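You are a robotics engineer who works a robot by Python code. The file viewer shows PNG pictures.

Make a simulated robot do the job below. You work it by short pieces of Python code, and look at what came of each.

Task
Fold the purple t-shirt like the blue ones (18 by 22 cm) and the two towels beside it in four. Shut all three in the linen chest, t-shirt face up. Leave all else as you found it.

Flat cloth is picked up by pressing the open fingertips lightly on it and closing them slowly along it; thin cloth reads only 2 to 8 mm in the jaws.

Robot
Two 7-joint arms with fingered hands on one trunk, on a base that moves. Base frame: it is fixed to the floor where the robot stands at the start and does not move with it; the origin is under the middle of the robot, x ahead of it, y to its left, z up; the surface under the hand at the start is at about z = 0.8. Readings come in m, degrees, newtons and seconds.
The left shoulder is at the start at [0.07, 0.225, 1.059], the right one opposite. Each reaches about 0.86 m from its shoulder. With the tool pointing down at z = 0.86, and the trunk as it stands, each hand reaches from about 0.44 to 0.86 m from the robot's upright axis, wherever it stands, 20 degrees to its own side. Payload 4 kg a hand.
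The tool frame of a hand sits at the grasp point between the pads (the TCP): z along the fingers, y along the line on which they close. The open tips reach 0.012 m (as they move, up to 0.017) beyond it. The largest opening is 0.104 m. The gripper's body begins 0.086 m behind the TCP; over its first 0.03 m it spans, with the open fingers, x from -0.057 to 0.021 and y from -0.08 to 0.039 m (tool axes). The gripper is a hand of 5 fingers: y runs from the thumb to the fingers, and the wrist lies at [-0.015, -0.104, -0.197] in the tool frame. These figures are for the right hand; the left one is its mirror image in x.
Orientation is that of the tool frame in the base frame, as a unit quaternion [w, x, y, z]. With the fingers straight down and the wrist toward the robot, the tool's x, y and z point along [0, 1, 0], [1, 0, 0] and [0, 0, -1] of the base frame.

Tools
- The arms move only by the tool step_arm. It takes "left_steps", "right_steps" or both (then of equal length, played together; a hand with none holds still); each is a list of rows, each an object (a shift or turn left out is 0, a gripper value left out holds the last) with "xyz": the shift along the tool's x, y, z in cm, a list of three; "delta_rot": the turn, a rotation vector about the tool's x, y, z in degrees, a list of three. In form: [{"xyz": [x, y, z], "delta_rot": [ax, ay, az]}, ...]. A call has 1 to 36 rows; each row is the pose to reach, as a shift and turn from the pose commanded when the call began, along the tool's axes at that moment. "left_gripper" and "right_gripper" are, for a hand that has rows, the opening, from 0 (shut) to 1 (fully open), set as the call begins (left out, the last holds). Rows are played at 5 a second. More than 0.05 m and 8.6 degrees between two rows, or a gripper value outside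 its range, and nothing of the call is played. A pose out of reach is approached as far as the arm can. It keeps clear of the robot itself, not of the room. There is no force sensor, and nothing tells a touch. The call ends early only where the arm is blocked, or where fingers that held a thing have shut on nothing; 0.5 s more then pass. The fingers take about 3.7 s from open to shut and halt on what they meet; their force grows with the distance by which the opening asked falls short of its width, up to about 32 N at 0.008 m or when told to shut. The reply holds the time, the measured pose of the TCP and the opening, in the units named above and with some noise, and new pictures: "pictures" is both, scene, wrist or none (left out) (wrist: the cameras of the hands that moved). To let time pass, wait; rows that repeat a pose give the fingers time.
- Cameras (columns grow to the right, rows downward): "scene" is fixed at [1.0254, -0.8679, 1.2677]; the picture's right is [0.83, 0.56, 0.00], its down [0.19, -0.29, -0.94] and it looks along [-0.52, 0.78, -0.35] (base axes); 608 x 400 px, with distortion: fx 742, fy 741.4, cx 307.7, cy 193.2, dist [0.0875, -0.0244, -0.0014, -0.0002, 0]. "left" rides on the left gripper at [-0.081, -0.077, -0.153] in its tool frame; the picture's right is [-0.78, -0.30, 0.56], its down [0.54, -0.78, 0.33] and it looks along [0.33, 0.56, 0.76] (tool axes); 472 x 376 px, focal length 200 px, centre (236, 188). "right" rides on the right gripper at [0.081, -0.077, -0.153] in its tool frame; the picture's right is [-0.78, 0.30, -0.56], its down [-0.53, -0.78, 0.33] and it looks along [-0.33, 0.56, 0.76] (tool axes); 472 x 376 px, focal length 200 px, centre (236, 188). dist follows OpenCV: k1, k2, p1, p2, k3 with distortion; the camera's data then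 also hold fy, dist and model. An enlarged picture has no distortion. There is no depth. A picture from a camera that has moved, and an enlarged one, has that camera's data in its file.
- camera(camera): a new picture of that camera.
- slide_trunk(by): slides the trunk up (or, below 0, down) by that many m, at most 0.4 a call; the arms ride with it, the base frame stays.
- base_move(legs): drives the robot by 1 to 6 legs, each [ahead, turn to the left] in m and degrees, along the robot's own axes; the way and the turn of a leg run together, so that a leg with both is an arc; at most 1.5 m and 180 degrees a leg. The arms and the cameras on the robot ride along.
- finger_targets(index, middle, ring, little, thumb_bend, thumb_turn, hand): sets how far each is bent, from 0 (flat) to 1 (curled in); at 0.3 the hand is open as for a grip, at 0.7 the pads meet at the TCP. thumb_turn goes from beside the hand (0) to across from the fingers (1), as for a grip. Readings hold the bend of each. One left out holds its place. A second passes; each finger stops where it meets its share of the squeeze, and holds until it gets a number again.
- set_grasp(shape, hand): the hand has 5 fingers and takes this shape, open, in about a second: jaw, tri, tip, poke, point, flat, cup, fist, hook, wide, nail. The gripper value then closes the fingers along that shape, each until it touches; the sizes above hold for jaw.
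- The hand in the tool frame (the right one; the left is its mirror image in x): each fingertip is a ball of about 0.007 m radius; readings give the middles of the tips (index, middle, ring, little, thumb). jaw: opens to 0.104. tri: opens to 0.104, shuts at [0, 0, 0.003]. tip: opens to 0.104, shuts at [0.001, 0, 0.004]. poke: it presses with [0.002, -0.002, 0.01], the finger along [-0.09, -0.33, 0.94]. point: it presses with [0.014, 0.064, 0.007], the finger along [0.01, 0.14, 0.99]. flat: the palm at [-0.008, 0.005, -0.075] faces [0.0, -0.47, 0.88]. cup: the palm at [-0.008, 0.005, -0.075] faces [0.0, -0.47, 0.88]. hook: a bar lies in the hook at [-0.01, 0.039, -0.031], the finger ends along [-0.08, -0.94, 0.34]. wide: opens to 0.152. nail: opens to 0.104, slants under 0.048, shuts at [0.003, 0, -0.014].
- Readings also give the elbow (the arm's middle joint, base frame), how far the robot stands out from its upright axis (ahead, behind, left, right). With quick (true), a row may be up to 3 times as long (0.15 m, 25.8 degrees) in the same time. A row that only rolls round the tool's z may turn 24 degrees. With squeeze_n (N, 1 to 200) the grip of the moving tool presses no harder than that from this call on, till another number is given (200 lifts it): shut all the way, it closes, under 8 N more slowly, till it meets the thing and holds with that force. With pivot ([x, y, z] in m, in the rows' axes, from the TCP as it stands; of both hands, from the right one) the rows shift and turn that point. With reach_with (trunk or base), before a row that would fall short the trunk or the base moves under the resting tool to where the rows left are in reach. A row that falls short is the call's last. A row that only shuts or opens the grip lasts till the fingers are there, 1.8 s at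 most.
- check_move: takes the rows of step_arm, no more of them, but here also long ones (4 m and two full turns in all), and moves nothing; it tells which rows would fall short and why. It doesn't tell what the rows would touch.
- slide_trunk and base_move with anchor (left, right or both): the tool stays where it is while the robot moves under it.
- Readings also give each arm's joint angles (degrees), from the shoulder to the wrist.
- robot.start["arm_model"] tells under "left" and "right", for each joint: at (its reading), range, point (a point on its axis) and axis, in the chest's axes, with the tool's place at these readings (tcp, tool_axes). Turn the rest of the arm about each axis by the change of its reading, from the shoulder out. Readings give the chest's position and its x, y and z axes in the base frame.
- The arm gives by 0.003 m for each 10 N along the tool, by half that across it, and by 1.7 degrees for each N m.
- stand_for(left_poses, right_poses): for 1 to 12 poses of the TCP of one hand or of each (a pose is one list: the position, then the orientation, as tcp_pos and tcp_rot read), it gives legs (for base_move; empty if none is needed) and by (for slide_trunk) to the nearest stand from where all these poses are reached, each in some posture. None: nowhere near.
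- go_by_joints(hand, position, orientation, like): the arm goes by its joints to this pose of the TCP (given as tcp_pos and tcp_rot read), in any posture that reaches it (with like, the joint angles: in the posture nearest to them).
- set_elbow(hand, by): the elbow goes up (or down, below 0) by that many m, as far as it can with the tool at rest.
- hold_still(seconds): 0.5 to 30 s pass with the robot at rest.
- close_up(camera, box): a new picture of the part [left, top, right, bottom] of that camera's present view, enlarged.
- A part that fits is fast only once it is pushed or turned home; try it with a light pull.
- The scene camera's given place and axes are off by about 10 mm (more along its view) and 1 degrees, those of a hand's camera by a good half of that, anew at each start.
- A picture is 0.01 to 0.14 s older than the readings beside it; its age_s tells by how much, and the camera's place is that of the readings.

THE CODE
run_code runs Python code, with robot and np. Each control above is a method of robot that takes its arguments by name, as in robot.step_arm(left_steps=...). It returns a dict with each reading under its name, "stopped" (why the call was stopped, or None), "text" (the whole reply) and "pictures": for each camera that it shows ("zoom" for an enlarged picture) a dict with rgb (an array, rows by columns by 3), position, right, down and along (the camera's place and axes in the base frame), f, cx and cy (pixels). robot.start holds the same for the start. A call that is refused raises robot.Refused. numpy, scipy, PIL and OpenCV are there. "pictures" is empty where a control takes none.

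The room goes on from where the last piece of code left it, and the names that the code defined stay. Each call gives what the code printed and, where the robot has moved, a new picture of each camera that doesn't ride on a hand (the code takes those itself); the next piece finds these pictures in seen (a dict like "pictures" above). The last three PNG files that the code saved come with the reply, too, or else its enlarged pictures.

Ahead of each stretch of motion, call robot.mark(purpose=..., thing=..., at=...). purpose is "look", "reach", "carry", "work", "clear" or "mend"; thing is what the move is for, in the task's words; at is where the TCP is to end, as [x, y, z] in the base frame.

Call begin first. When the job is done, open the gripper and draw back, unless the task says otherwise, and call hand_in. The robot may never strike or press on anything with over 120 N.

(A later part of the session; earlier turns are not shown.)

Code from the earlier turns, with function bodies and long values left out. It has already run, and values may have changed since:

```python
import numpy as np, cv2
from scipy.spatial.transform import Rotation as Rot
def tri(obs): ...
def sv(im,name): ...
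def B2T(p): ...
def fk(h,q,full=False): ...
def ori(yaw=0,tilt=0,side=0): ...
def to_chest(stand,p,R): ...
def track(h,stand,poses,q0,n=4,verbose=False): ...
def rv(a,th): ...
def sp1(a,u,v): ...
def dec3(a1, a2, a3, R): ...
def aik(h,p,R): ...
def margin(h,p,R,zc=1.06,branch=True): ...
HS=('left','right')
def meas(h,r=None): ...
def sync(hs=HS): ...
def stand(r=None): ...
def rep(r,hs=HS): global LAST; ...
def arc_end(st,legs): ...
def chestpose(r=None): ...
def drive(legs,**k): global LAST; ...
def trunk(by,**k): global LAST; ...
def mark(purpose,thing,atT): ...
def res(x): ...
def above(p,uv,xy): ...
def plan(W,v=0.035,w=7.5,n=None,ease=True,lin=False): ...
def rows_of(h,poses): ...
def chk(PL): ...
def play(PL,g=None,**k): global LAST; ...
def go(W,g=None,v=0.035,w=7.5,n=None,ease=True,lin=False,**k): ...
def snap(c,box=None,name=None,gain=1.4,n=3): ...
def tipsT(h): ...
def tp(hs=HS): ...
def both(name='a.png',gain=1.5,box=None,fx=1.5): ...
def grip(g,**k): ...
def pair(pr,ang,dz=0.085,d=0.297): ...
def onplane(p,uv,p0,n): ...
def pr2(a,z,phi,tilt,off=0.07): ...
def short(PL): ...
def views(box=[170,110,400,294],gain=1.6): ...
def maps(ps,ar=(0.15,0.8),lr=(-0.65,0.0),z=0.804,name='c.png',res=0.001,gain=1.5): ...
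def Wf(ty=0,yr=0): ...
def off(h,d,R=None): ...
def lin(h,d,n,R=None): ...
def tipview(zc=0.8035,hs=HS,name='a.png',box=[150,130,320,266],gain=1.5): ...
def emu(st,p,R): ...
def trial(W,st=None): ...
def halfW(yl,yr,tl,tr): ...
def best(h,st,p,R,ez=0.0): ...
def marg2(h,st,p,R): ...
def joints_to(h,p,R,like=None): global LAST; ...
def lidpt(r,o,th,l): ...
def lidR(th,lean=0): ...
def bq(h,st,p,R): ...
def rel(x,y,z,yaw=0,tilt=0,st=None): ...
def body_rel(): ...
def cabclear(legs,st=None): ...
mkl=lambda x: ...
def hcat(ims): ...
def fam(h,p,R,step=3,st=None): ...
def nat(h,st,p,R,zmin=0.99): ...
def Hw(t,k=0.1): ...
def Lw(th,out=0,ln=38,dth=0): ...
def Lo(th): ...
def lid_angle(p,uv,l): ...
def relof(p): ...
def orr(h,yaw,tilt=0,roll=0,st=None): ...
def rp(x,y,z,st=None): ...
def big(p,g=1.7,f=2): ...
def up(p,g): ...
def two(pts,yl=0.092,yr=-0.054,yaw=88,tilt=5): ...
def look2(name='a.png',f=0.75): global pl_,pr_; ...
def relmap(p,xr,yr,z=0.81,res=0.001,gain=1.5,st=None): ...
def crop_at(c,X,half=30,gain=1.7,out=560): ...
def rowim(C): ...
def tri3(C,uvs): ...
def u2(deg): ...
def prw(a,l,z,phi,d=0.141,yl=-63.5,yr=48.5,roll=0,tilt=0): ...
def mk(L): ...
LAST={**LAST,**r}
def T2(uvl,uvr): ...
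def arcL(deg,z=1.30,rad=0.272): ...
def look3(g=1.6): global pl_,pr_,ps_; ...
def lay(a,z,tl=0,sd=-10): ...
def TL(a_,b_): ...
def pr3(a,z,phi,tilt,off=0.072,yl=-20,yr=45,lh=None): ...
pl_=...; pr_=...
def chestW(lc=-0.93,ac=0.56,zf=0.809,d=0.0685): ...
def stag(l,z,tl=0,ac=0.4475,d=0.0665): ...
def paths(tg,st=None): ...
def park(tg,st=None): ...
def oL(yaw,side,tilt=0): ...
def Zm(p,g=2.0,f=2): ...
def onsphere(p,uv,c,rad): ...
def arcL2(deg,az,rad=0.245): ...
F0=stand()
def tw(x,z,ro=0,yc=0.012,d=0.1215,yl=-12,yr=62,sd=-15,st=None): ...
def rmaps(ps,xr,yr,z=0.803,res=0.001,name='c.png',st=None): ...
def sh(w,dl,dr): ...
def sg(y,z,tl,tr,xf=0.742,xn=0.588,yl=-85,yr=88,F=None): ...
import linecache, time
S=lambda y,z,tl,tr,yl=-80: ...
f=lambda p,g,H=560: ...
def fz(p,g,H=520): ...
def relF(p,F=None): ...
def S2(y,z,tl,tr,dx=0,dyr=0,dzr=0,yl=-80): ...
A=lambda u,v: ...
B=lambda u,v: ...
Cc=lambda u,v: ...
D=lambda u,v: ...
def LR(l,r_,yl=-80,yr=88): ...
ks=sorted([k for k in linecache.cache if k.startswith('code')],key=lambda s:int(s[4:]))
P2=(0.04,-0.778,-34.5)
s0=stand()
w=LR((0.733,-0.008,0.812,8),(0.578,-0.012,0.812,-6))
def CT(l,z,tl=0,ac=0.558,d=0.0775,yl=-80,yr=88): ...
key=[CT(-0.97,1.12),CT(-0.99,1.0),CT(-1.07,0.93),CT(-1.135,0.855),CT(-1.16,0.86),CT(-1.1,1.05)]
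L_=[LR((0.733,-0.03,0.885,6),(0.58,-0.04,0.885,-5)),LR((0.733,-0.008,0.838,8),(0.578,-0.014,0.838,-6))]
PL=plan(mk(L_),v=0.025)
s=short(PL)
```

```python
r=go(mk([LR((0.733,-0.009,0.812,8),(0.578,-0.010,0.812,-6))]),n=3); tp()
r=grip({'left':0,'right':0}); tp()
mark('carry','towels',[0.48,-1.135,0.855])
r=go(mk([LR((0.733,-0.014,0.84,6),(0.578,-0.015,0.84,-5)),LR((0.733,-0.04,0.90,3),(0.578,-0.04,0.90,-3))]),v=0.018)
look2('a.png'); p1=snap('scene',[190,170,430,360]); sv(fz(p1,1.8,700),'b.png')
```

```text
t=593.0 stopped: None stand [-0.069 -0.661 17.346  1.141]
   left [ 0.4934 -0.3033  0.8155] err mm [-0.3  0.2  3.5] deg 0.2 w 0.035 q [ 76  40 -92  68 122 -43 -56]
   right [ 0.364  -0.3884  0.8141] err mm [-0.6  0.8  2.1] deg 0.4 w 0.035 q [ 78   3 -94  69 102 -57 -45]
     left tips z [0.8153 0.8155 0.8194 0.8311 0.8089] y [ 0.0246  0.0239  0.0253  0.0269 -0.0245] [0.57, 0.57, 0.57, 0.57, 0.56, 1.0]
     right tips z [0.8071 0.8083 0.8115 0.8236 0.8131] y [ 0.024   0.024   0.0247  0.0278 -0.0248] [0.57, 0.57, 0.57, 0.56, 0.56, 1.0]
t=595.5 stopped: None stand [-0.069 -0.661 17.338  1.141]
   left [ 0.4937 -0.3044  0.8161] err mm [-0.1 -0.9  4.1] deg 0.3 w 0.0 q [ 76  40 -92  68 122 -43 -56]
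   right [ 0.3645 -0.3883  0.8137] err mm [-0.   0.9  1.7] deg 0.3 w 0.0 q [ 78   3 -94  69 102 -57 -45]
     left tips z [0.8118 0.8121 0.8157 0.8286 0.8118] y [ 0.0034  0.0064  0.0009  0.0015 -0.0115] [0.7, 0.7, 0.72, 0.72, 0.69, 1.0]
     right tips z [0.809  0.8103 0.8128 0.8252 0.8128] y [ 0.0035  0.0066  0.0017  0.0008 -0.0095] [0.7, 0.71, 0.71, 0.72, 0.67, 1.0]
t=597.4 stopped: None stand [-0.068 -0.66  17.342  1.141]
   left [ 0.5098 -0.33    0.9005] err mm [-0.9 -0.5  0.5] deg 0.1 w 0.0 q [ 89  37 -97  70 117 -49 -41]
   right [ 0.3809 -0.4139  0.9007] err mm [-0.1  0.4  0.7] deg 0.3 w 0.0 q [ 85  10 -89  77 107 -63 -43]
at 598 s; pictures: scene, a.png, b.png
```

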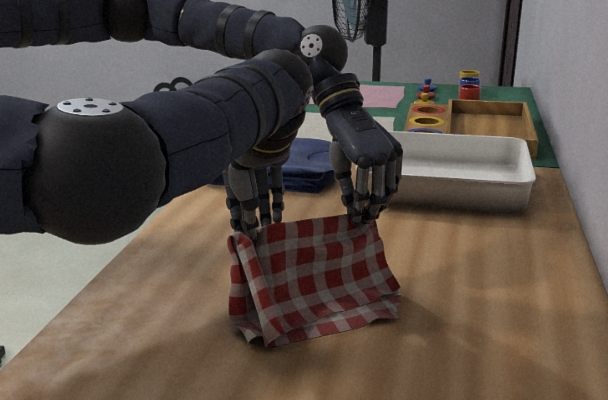

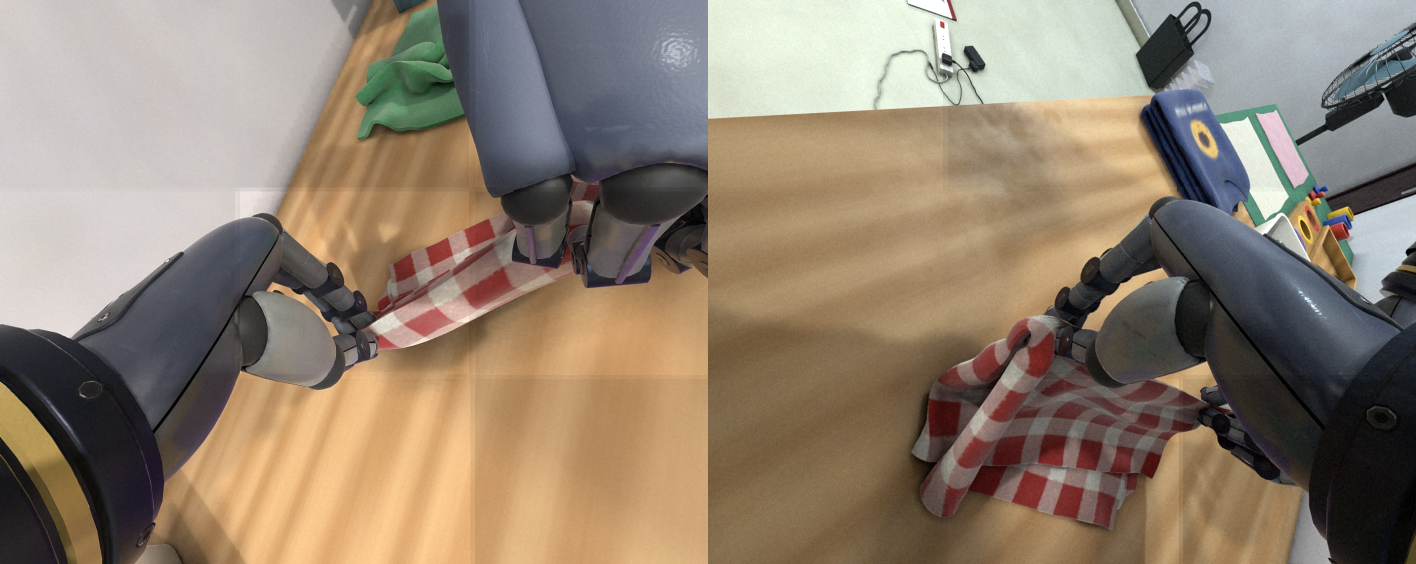

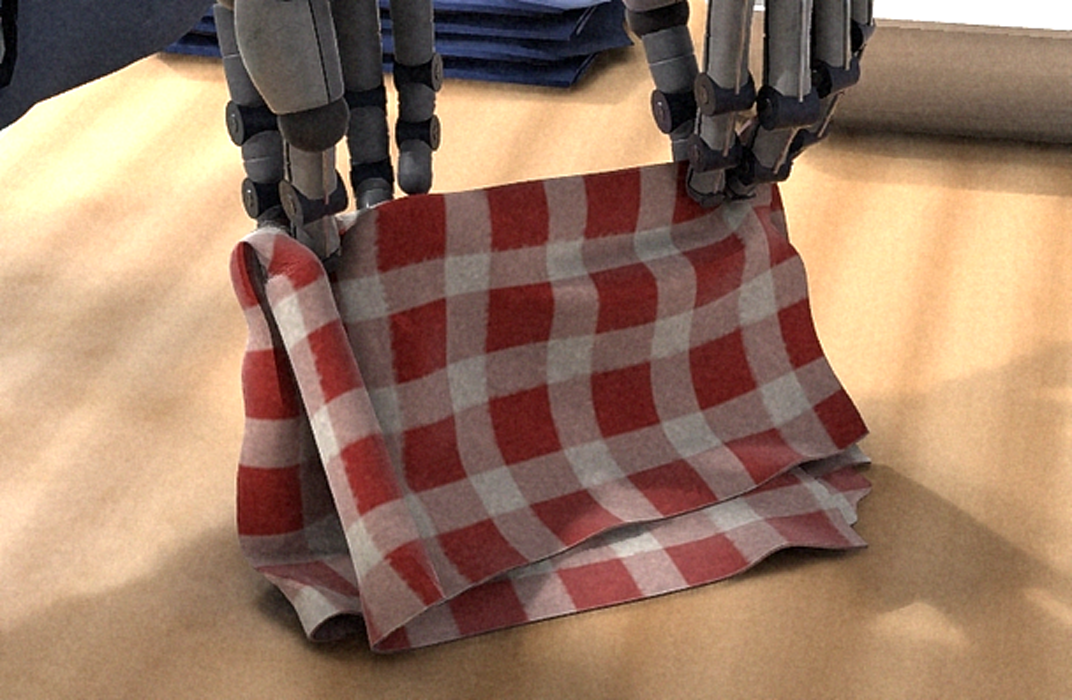

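```python
L_=[LR((0.73,-0.08,0.98,1),(0.575,-0.08,0.98,-1)),LR((0.72,-0.12,1.09,0),(0.565,-0.12,1.09,0))]
PL=plan(mk(L_),v=0.028); s=short(PL); print(len(PL['left']),s)
if s.startswith('every'):
    r=play(PL); look2('a.png'); p1=snap('scene',[190,70,450,290]); sv(fz(p1,2.2,700),'b.png')
legs=[[0,-47.5-stand()[2]],[0.16,0],[0,13]]; print(cabclear(legs))
for legs in ([[0,-50],[0.165,-25],[0,22]],[[0,-55],[0.16,-18],[0,20]],[[0,-62],[0.16,0],[0,8]],[[0,-66],[0.155,12]]): print(legs,cabclear(legs))
```

```text
9 every row is in reach
t=600.7 stopped: None stand [-0.068 -0.66  17.342  1.142]
   left [ 0.543  -0.4041  1.0904] err mm [-0.6 -0.6  0.4] deg 0.3 w 0.0 q [107  22 -94  58 120 -67 -30]
   right [ 0.4144 -0.488   1.0902] err mm [0.5 0.3 0.2] deg 0.4 w 0.0 q [ 99  20 -78  78 121 -80 -44]
(np.float64(0.11729082537463034), array([  0.04 ,  -0.778, -34.5  ]))
[[0, -50], [0.165, -25], [0, 22]] (np.float64(0.13753118056084776), array([  0.048,  -0.776, -35.658]))
[[0, -55], [0.16, -18], [0, 20]] (np.float64(0.13902581441250011), array([  0.041,  -0.776, -35.658]))
[[0, -62], [0.16, 0], [0, 8]] (np.float64(0.131662163447956), array([  0.046,  -0.773, -36.658]))
[[0, -66], [0.155, 12]] (np.float64(0.1117609450136974), array([  0.046,  -0.765, -36.658]))
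at 601 s; pictures: scene, a.png, b.png
```

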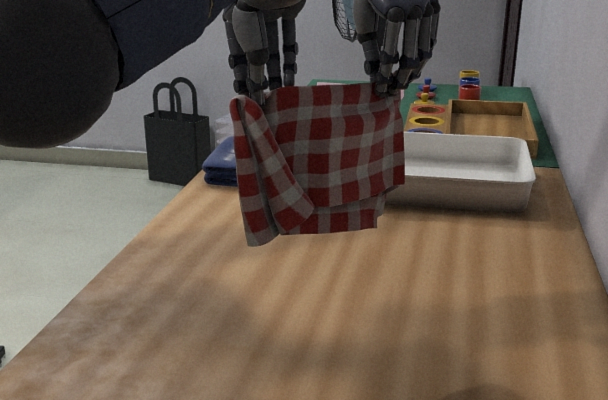

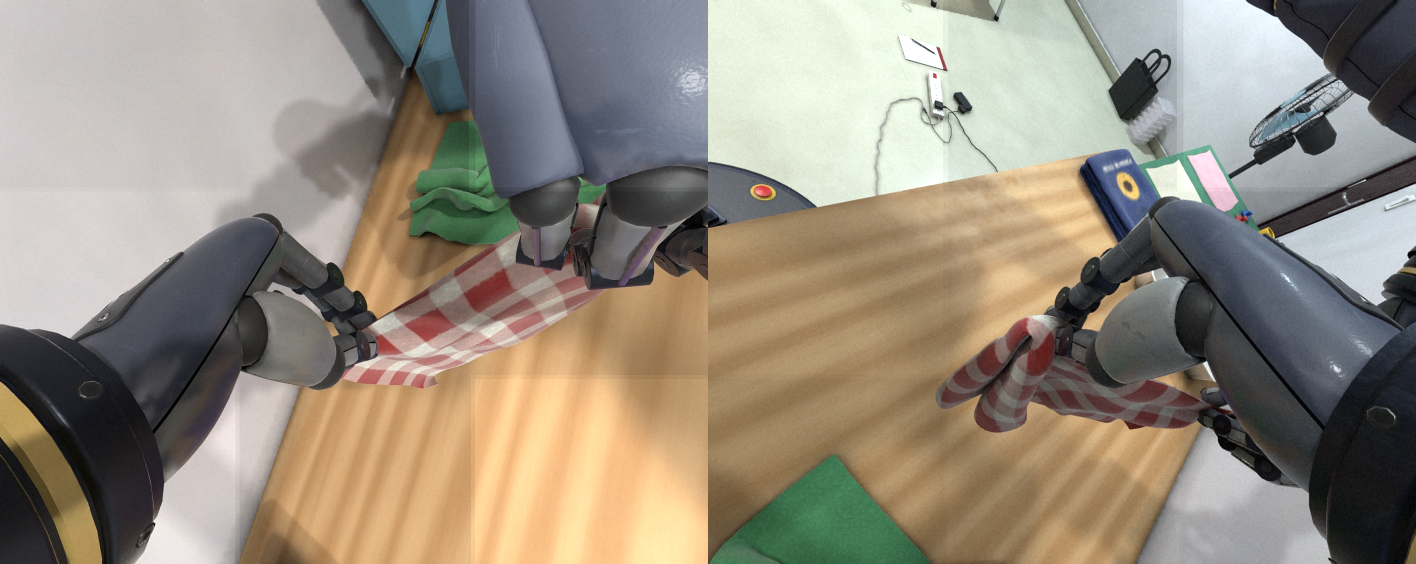

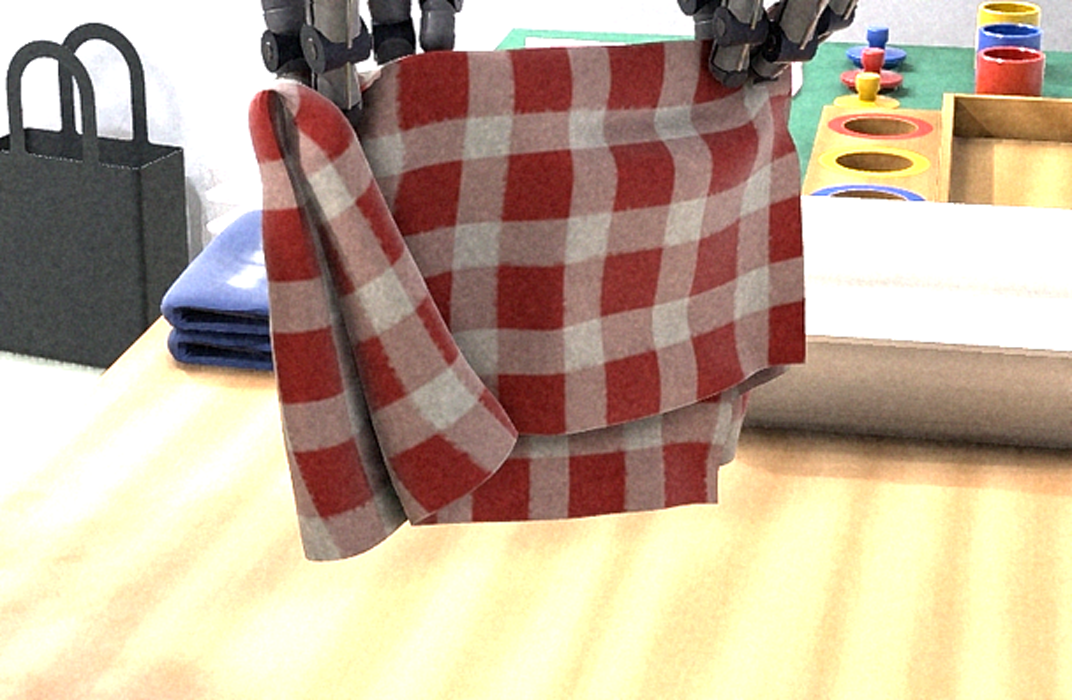

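```python
stC=P2+(stand()[3],)
w=CT(-1.10,1.13,0,d=0.079,yl=-92,yr=55)
W={h:[emu(stC,*w[h])] for h in HS}
PL=plan(W,v=0.025,w=6); s=short(PL); print(len(PL['left']),s)
key=[CT(-1.16,1.02,0,yl=-92,yr=55),CT(-1.10,0.93,0,yl=-92,yr=55),CT(-1.02,0.85,0,yl=-92,yr=55),CT(-0.99,0.86,0,yl=-92,yr=55)]
print([[marg2(h,stC,*w[h]) for w in key] for h in HS])
if s.startswith('every'):
    r=play(PL); look2('a.png'); p1=snap('scene',[220,20,480,260]); sv(fz(p1,2.2,700),'b.png')
    print([B2T(LAST[h+'_elbow']).round(3) for h in HS])
```

```text
5 every row is in reach
[[34, 48, 61, 61], [43, 52, 45, 43]]
t=603.0 stopped: None stand [-0.068 -0.66  17.342  1.14 ]
   left [ 0.5533 -0.393   1.1299] err mm [-0.9 -3.3 -0.1] deg 0.6 w 0.0 q [111  19 -96  51 121 -70 -26]
   right [ 0.4573 -0.511   1.13  ] err mm [ 0.7  2.9 -0. ] deg 0.7 w 0.0 q [103  24 -77  74 119 -80 -35]
[array([ 0.19 , -0.251,  1.252]), array([ 0.386, -0.873,  1.217])]
at 604 s; pictures: scene, a.png, b.png
```

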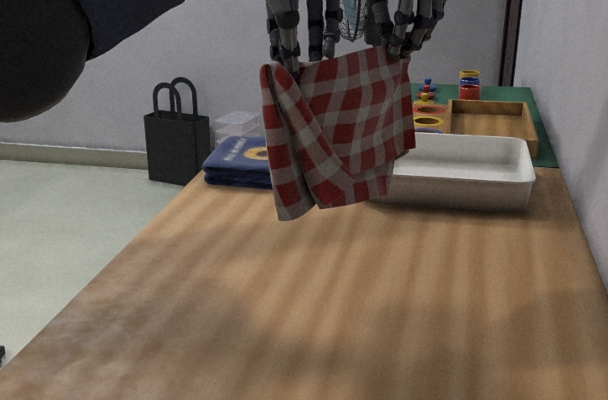

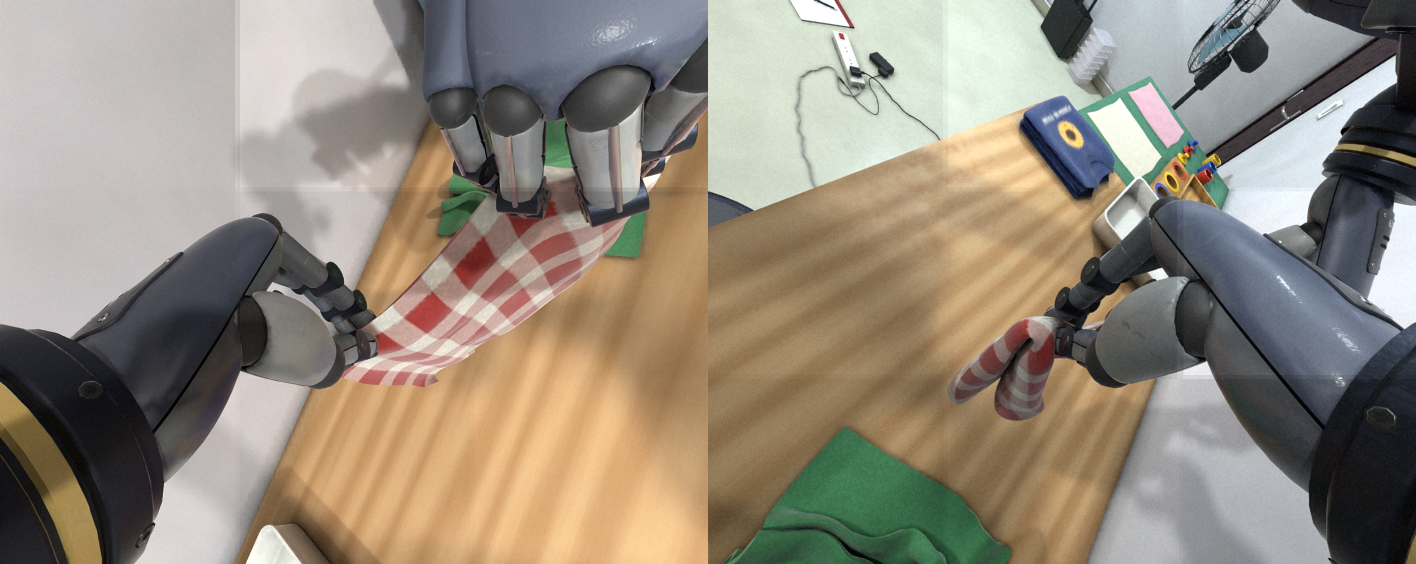

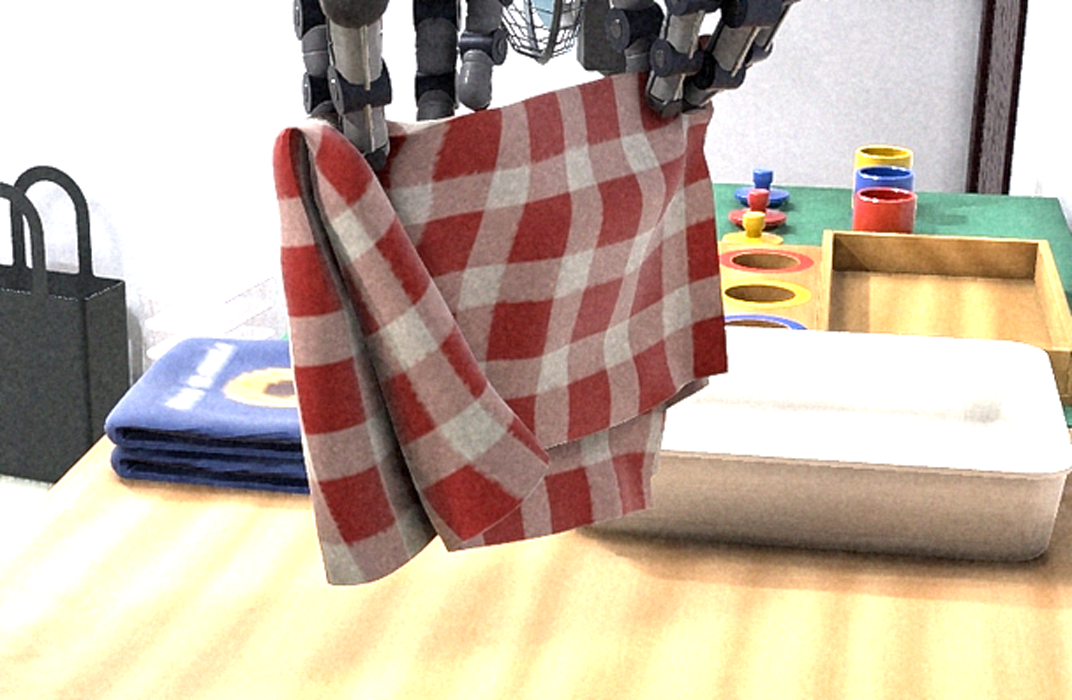

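```python
w=CT(-1.10,1.13,0,d=0.0735,yl=-90,yr=60)
r=go({h:[emu(stC,*w[h])] for h in HS},n=2)
legs=[[0,-55],[0.16,-18],[0,21]]; print(cabclear(legs))
r=drive(legs)
look2('a.png'); maps([pl_,pr_],ar=(0.33,0.80),lr=(-1.30,-0.80),z=0.835,res=0.0008)
```

```text
t=604.5 stopped: None stand [-0.068 -0.66  17.342  1.14 ]
   left [ 0.5515 -0.3945  1.1274] err mm [ 0.5 -0.5 -0.9] deg 0.4 w 0.0 q [111  20 -97  55 120 -68 -22]
   right [ 0.4603 -0.5087  1.1279] err mm [ 0.1  0.9 -0.4] deg 0.3 w 0.0 q [102  22 -76  71 120 -83 -40]
(np.float64(0.13686970355779085), array([  0.042,  -0.776, -34.658]))
t=610.0 stopped: None stand [  0.04   -0.775 -34.827   1.142]
   left [ 0.6297 -1.1     1.1278] err mm [0. 0. 0.] deg 0.0 w 0.0 q [111  21 -97  55 119 -67 -21]
   right [ 0.4838 -1.099   1.1279] err mm [0. 0. 0.] deg 0.0 w 0.0 q [103  22 -77  70 121 -82 -41]
at 612 s; pictures: scene, a.png, c.png
```

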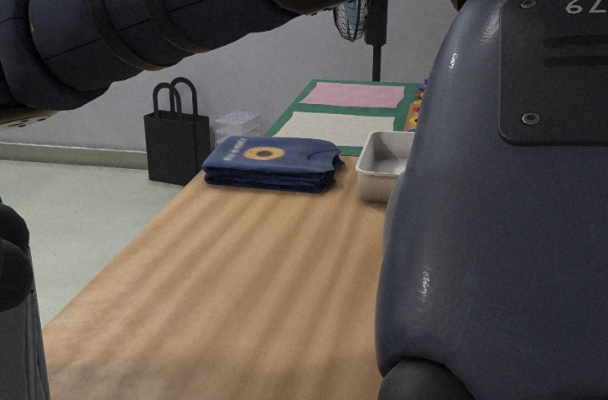

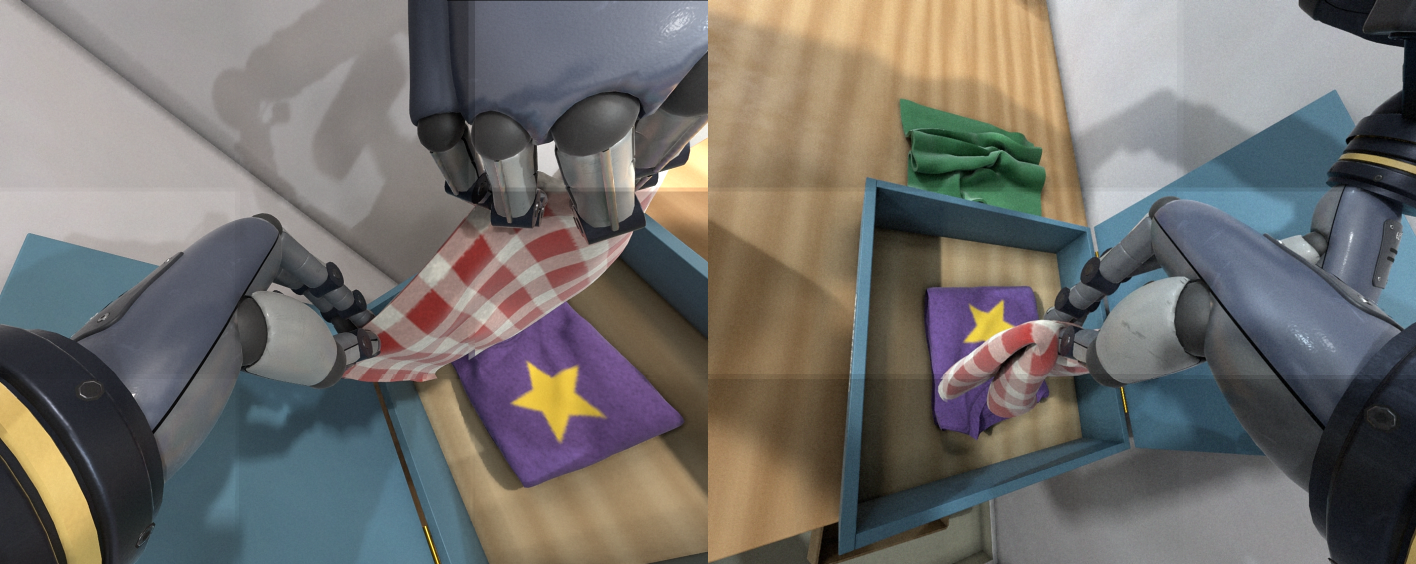

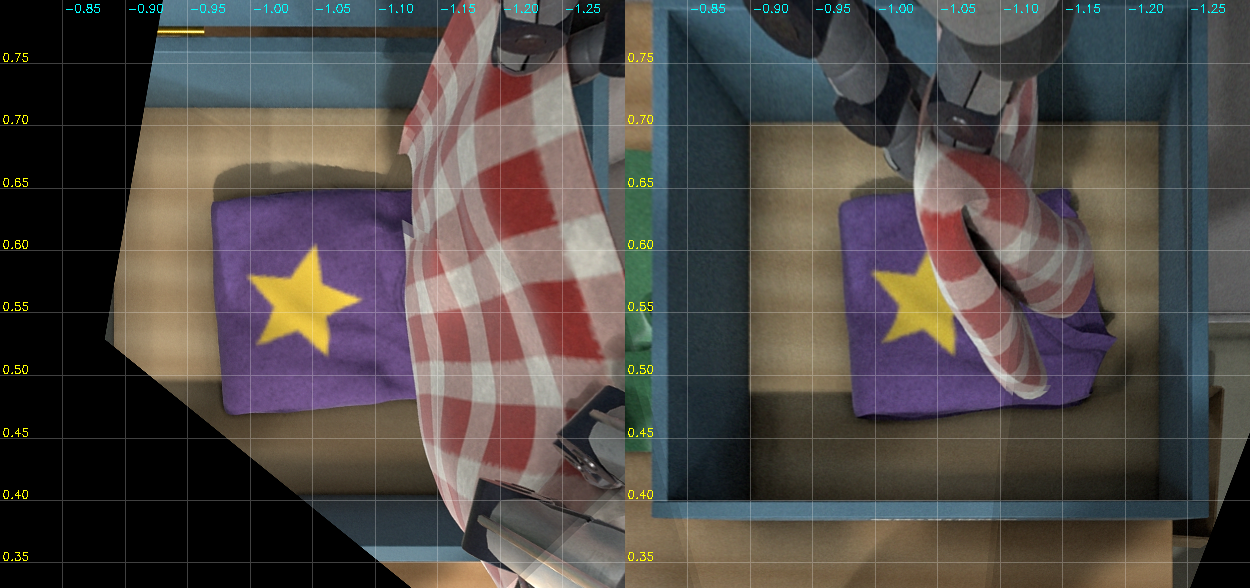

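```python
C2=lambda l,z,tl=0,ac=0.558,d=0.074,yl=-88,yr=66: CT(l,z,tl,ac,d,yl,yr)
L_=[C2(-1.145,1.075),C2(-1.158,1.025),C2(-1.14,0.995,-2),C2(-1.10,0.955,-4),C2(-1.055,0.91,-5),C2(-1.02,0.873,-5),C2(-1.008,0.858,-4)]
PL=plan(mk(L_),v=0.02,w=5); s=short(PL); print(len(PL['left']),s)
if s.startswith('every'):
    mark('carry','towels',L_[-1]['right'][0])
    r=play(PL); look2('a.png'); maps([pl_,pr_],ar=(0.38,0.75),lr=(-1.25,-0.88),z=0.843,res=0.0006)
```

```text
19 every row is in reach
t=616.5 stopped: None stand [  0.04   -0.775 -34.821   1.141]
   left [ 0.6314 -1.0086  0.8581] err mm [-0.6 -0.6  0.1] deg 0.2 w 0.0 q [  90   42 -107   85  106  -33  -20]
   right [ 0.4841 -1.0078  0.8582] err mm [0.1 0.2 0.2] deg 0.4 w 0.0 q [ 81  16 -91  82 102 -59 -41]
at 618 s; pictures: scene, a.png, c.png
```

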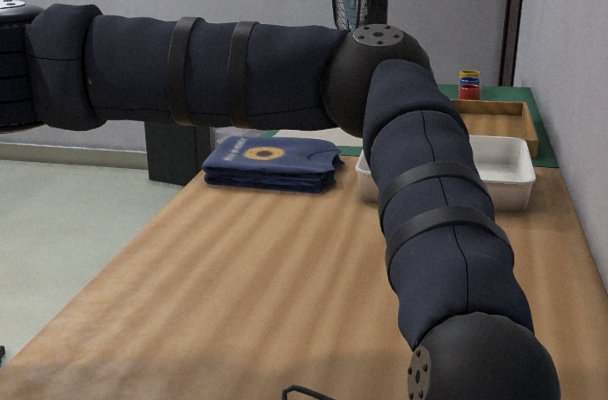

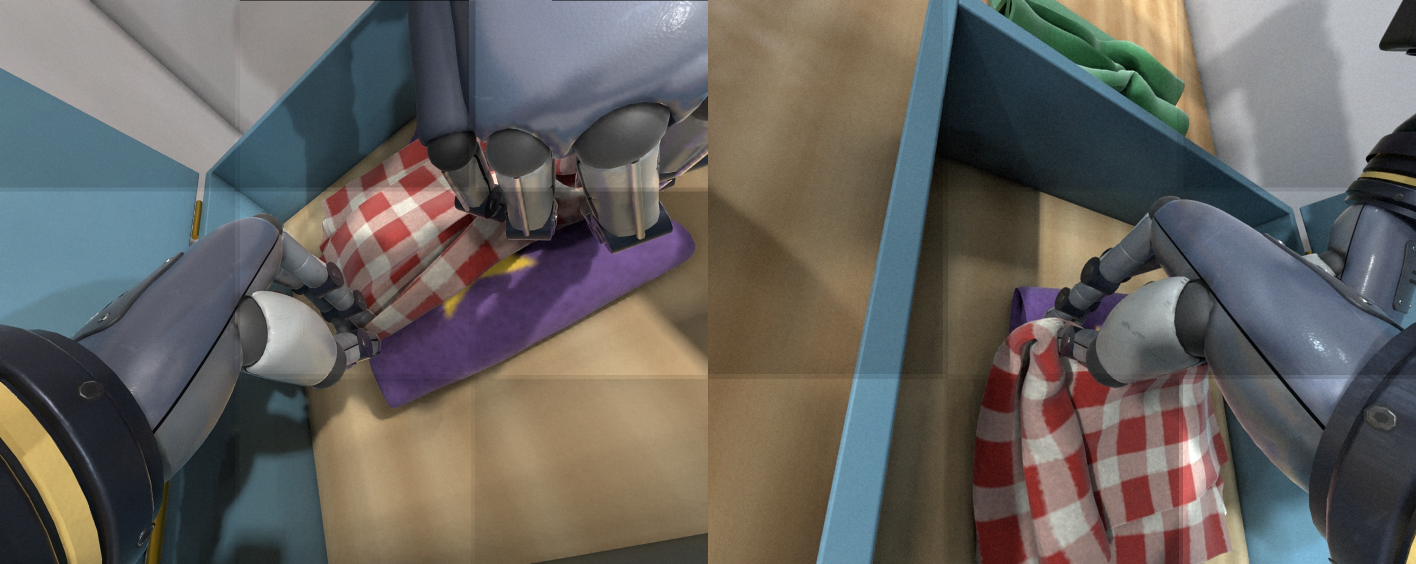

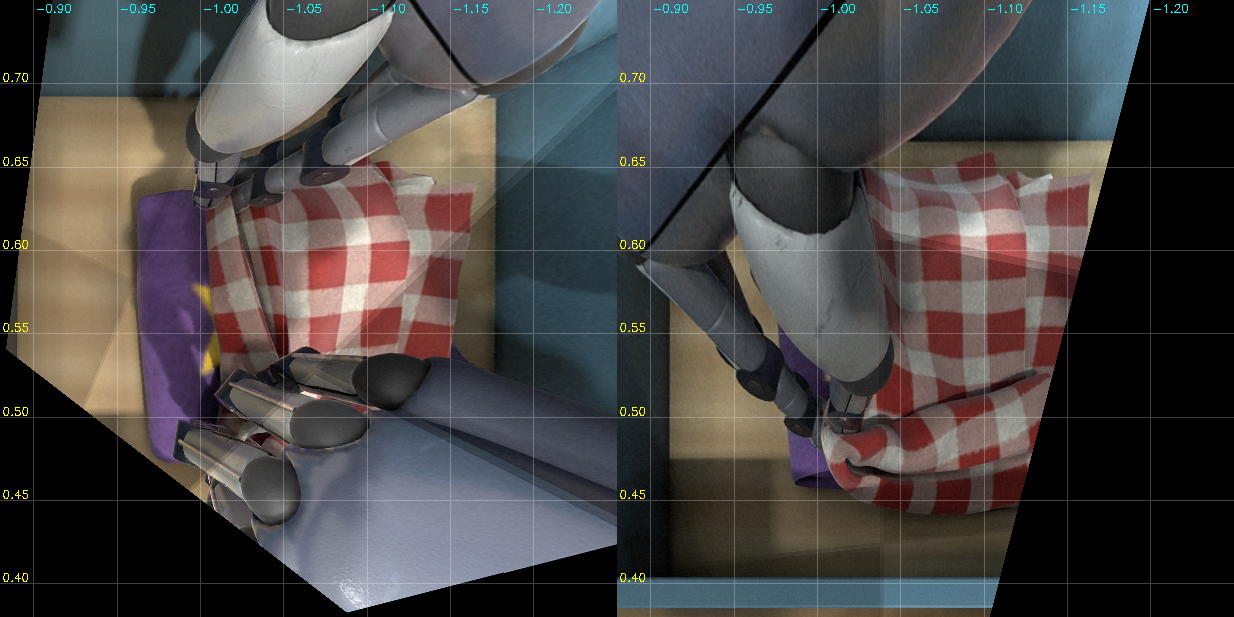

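```python
L_=[C2(-1.003,0.853,-4),C2(-0.993,0.853,-3),C2(-0.985,0.858,-2),C2(-0.985,0.88,0)]
PL=plan(mk(L_),v=0.007,w=3); s=short(PL); print(len(PL['left']),s)
if s.startswith('every'):
    mark('clear','towels',L_[-1]['right'][0])
    r=play(PL,{'left':0.25,'right':0.25})
    r=go({'left':[(np.array([0.63,-1.02,0.95]),ori(-75))],'right':[(np.array([0.525,-1.10,0.945]),ori(45))]},v=0.022)
    look2('a.png'); maps([pl_,pr_],ar=(0.38,0.75),lr=(-1.25,-0.88),z=0.843,res=0.0006)
```

```text
9 every row is in reach
t=620.2 stopped: None stand [  0.04   -0.775 -34.816   1.141]
   left [ 0.6323 -0.9853  0.8801] err mm [ 0.3 -0.3  0.1] deg 0.4 w 0.0274 q [  94   45 -107   87  104  -40  -18]
   right [ 0.4836 -0.985   0.88  ] err mm [-0.4 -0.  -0. ] deg 0.4 w 0.0262 q [ 81  16 -88  85 103 -58 -39]
t=622.3 stopped: None stand [  0.039  -0.775 -34.816   1.141]
   left [ 0.6295 -1.0201  0.9499] err mm [-0.5 -0.1 -0.1] deg 0.3 w 0.0274 q [ 106   39 -112   89   97  -42    9]
   right [ 0.5242 -1.0999  0.9453] err mm [-0.8  0.1  0.3] deg 0.3 w 0.0262 q [ 88  23 -86  77 105 -60 -30]
at 622 s; pictures: scene, a.png, c.png
```

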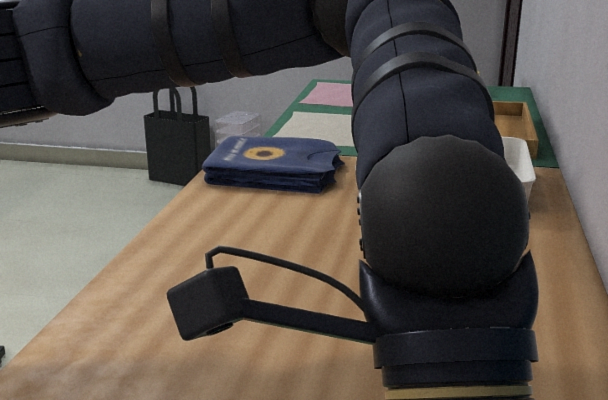

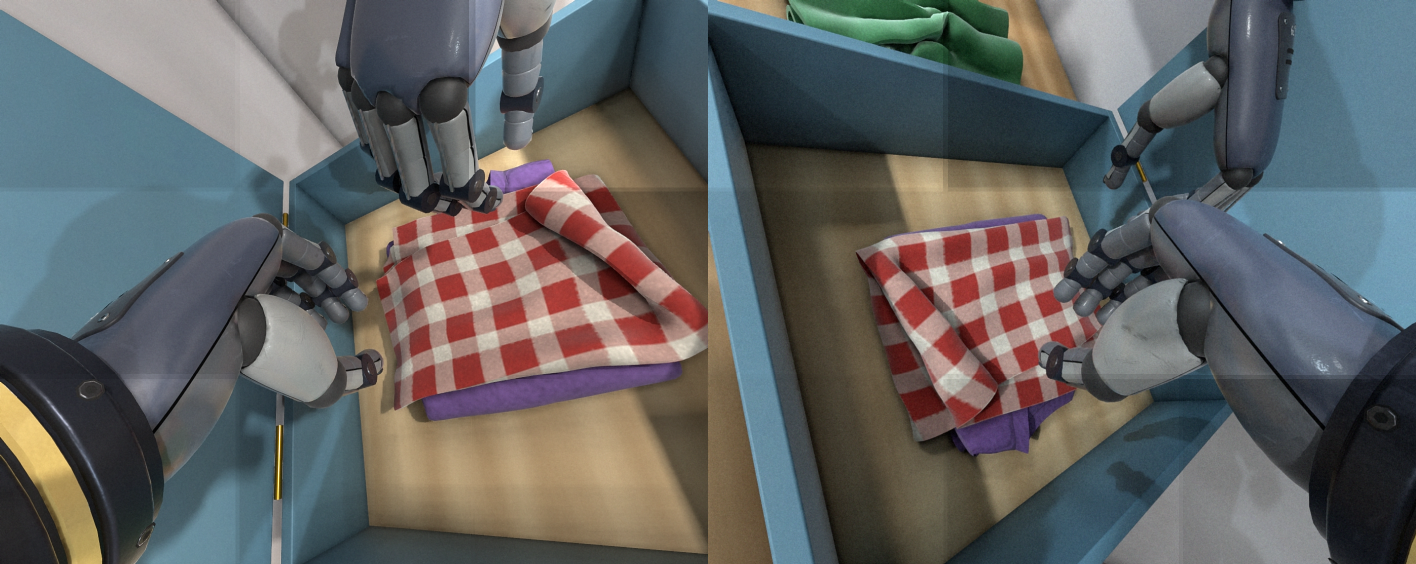

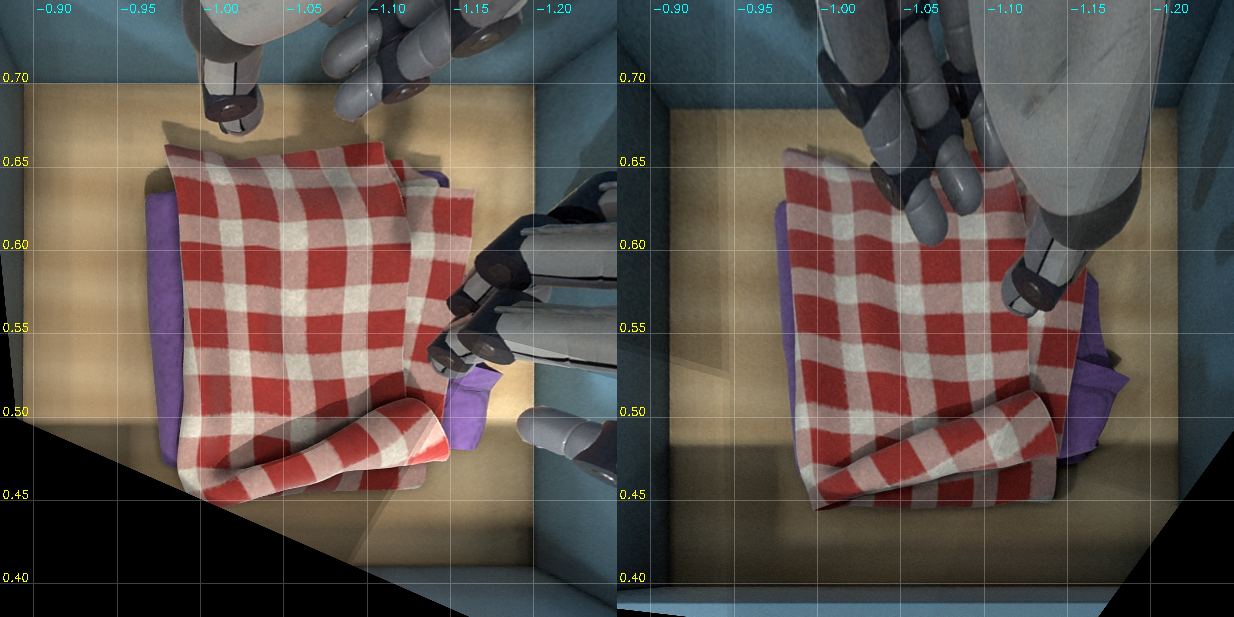

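```python
p2=snap('left',[310,100,450,215]); p3=snap('right',[110,195,250,310])
a=fz(p2,1.8,620); b=fz(p3,2.4,620); print(a.shape,b.shape); sv(np.hstack([a,b]),'a.png')
```

```text
(620, 778, 3) (620, 778, 3)
at 622 s; pictures: a.png
```

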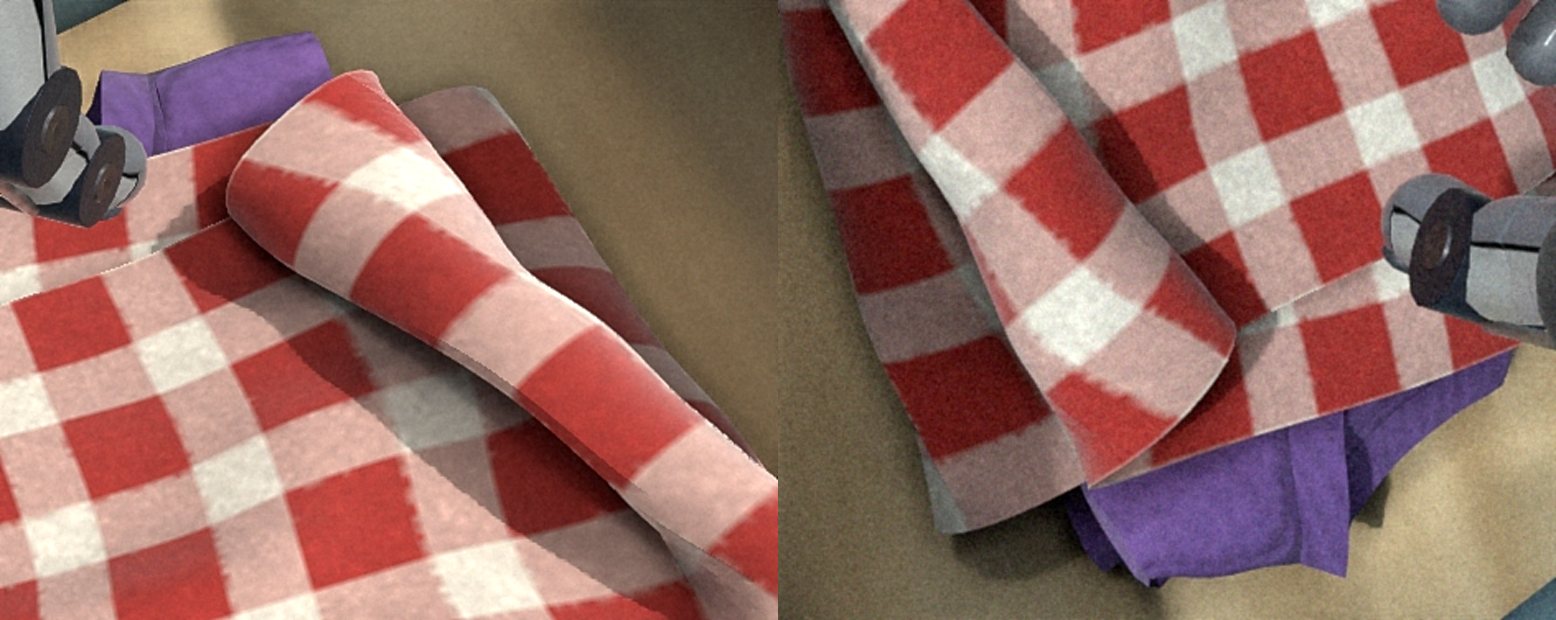

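```python
k2=p2['rgb'].shape[0]/620; k3=p3['rgb'].shape[0]/620
B=lambda u,v:(p2,np.array([u,v])*k2); Cc=lambda u,v:(p3,np.array([u-778,v])*k3)
for nm,o in [('crease',[B(374,73),Cc(1090,487)]),('red edge on roll',[B(243,160),Cc(1225,358)]),('white on roll',[B(405,183),Cc(1075,315)]),('white beside',[B(185,350),Cc(1247,187)]),('white2',[B(235,478),Cc(1203,42)]),('white3',[B(12,395),Cc(1382,128)]),('low corner',[B(480,88),Cc(940,530)])]:
    X,e=tri(o); print(nm,X.round(3),np.round(e,4))
```

```text
crease [ 0.475 -1.144  0.847] [0.0006 0.0006]
red edge on roll [ 0.506 -1.13   0.855] [0.001 0.001]
white on roll [ 0.48  -1.111  0.852] [0.0006 0.0006]
white beside [ 0.531 -1.097  0.837] [0.0012 0.0012]
white2 [ 0.531 -1.06   0.841] [0.0006 0.0006]
white3 [ 0.57  -1.095  0.845] [0.0003 0.0003]
low corner [ 0.452 -1.143  0.824] [0.0008 0.0008]
at 622 s; pictures: none, as the robot has not moved
```

```python
Rl=Rot.from_euler('y',12,degrees=True).as_matrix()@ori(35)
print(Rl[:,2].round(2))
L_=[(np.array([0.545,-1.105,0.885]),Rl),(np.array([0.538,-1.106,0.855]),Rl)]
PL=plan({'right':L_},v=0.018); s=short(PL); print(len(PL['right']),s)
L2=[(np.array([0.515,-1.108,0.854]),Rl),(np.array([0.485,-1.11,0.853]),Rl),(np.array([0.459,-1.11,0.848]),Rl)]
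if s.startswith('every'):
    mark('mend','towels',L2[-1][0])
    r=play(PL,{'right':0.05}); tp(['right'])
    PL=plan({'right':L2},v=0.01); s=short(PL); print(len(PL['right']),s)
    if s.startswith('every'): r=play(PL)
    look2('a.png'); maps([pl_,pr_],ar=(0.38,0.75),lr=(-1.25,-0.88),z=0.843,res=0.0006)
```

```text
[-0.21  0.   -0.98]
7 every row is in reach
t=624.1 stopped: None stand [  0.04   -0.775 -34.816   1.142]
   right [ 0.5378 -1.1064  0.8548] err mm [-0.2 -0.4 -0.2] deg 0.3 w 0.0046 q [ 83  14 -92  62 103 -60 -24]
     right tips z [0.8504 0.8478 0.8498 0.8603 0.8534] y [ 0.0097  0.0098  0.0105  0.0127 -0.0101] [0.68, 0.68, 0.68, 0.68, 0.69, 1.0]
10 every row is in reach
t=626.5 stopped: None stand [  0.04   -0.775 -34.816   1.141]
   right [ 0.4583 -1.1103  0.8481] err mm [-0.7 -0.3  0.1] deg 0.3 w 0.0046 q [ 84  28 -95  86  98 -56 -15]
at 626 s; pictures: scene, a.png, c.png
```

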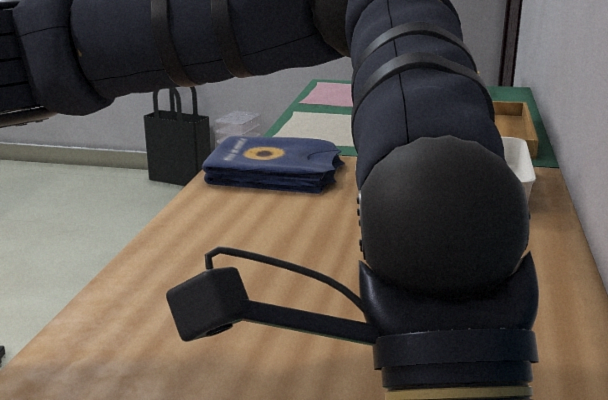

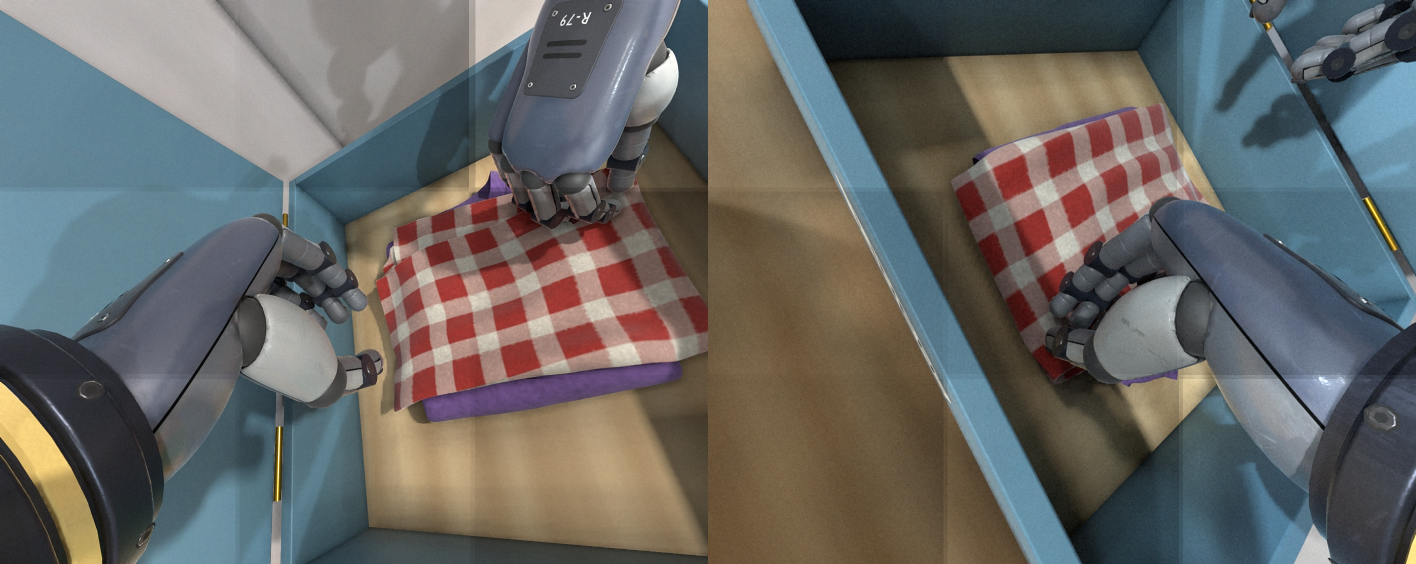

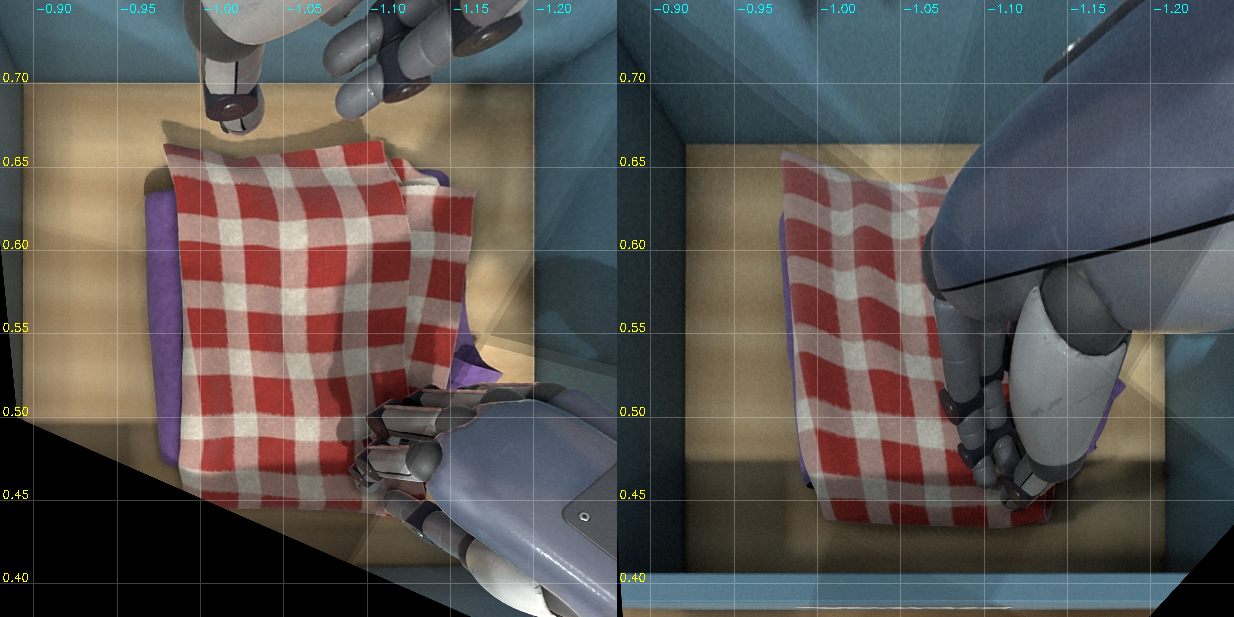

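```python
s0=stand()
for leg in ([-0.10,45],[-0.11,50],[-0.11,56],[-0.08,52],[-0.13,52]):
  for zt in (1.14,1.19):
    st=tuple(arc_end(s0,[leg]))+(zt,)
    print(leg,np.round(st,3),'L',[marg2('left',st,np.array([0.457,-0.65,0.812]),ori(y)) for y in (0,20,40,60,80)],'R',[marg2('right',st,np.array([0.675,-0.64,0.812]),ori(y)) for y in (60,80,100,120,135)])
st=tuple(arc_end(s0,[[-0.11,52]])); F1=(st[0],st[1],33.)
def pg(x,z,ro=0,yl=-45,yr=25,d=0.12,yc=0,st=None):
    st=st or F1
    return {'left':(rp(x,yc+d,z,st),orr('left',yl,0,ro,st)),'right':(rp(x,yc-d,z,st),orr('right',yr,0,ro,st))}
for zt in (1.14,1.18,1.22):
  for x0 in (0.72,0.68):
    key=[pg(x0,1.28,20),pg(x0-0.03,1.22,10),pg(x0-0.15,1.10),pg(x0-0.26,1.0),pg(x0-0.15,0.97),pg(x0-0.01,0.82,8),pg(x0+0.03,0.82,5)]
    print(zt,x0,[[marg2(h,F1+(zt,),*w[h]) for w in key] for h in HS])
```

```text
[-0.1, 45] [-0.056 -0.754 10.184  1.14 ] L [38, 36, 29, 24, 19] R [-1, -1, -1, -1, -1]
[-0.1, 45] [-0.056 -0.754 10.184  1.19 ] L [42, 36, 30, 23, 19] R [-1, -1, -1, -1, -1]
[-0.11, 50] [-0.065 -0.757 15.184  1.14 ] L [41, 34, 27, 20, 15] R [28, -1, -1, -1, -1]
[-0.11, 50] [-0.065 -0.757 15.184  1.19 ] L [41, 34, 27, 20, 14] R [-1, -1, -1, -1, -1]
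[-0.11, 56] [-0.065 -0.763 21.184  1.14 ] L [35, 29, 22, 15, -1] R [43, 17, -1, -1, -1]
[-0.11, 56] [-0.065 -0.763 21.184  1.19 ] L [34, 29, 22, 15, -1] R [35, -1, -1, -1, -1]
[-0.08, 52] [-0.037 -0.763 17.184  1.14 ] L [40, 34, 26, 20, 14] R [42, 29, -1, -1, -1]
[-0.08, 52] [-0.037 -0.763 17.184  1.19 ] L [42, 34, 26, 19, 14] R [39, -1, -1, -1, -1]
[-0.13, 52] [-0.084 -0.756 17.184  1.14 ] L [37, 31, 24, 17, -1] R [17, -1, -1, -1, -1]
[-0.13, 52] [-0.084 -0.756 17.184  1.19 ] L [36, 31, 24, 17, -1] R [-1, -1, -1, -1, -1]
1.14 0.72 [[43, 47, 49, 19, 43, 51, 39], [46, 49, 44, 15, 38, 52, 44]]
1.14 0.68 [[49, 48, 40, 11, 34, 58, 50], [48, 47, 35, 7, 29, 58, 51]]
1.18 0.72 [[48, 51, 47, 18, 43, 49, 32], [49, 52, 41, 14, 37, 50, 42]]
1.18 0.68 [[52, 51, 37, 10, 33, 56, 48], [52, 51, 32, 6, 28, 56, 49]]
1.22 0.72 [[51, 53, 44, 18, 44, 47, 20], [52, 54, 39, 14, 38, 48, 38]]
1.22 0.68 [[55, 54, 35, 10, 34, 54, 45], [54, 53, 30, 6, 29, 54, 47]]
at 626 s; pictures: none, as the robot has not moved
```

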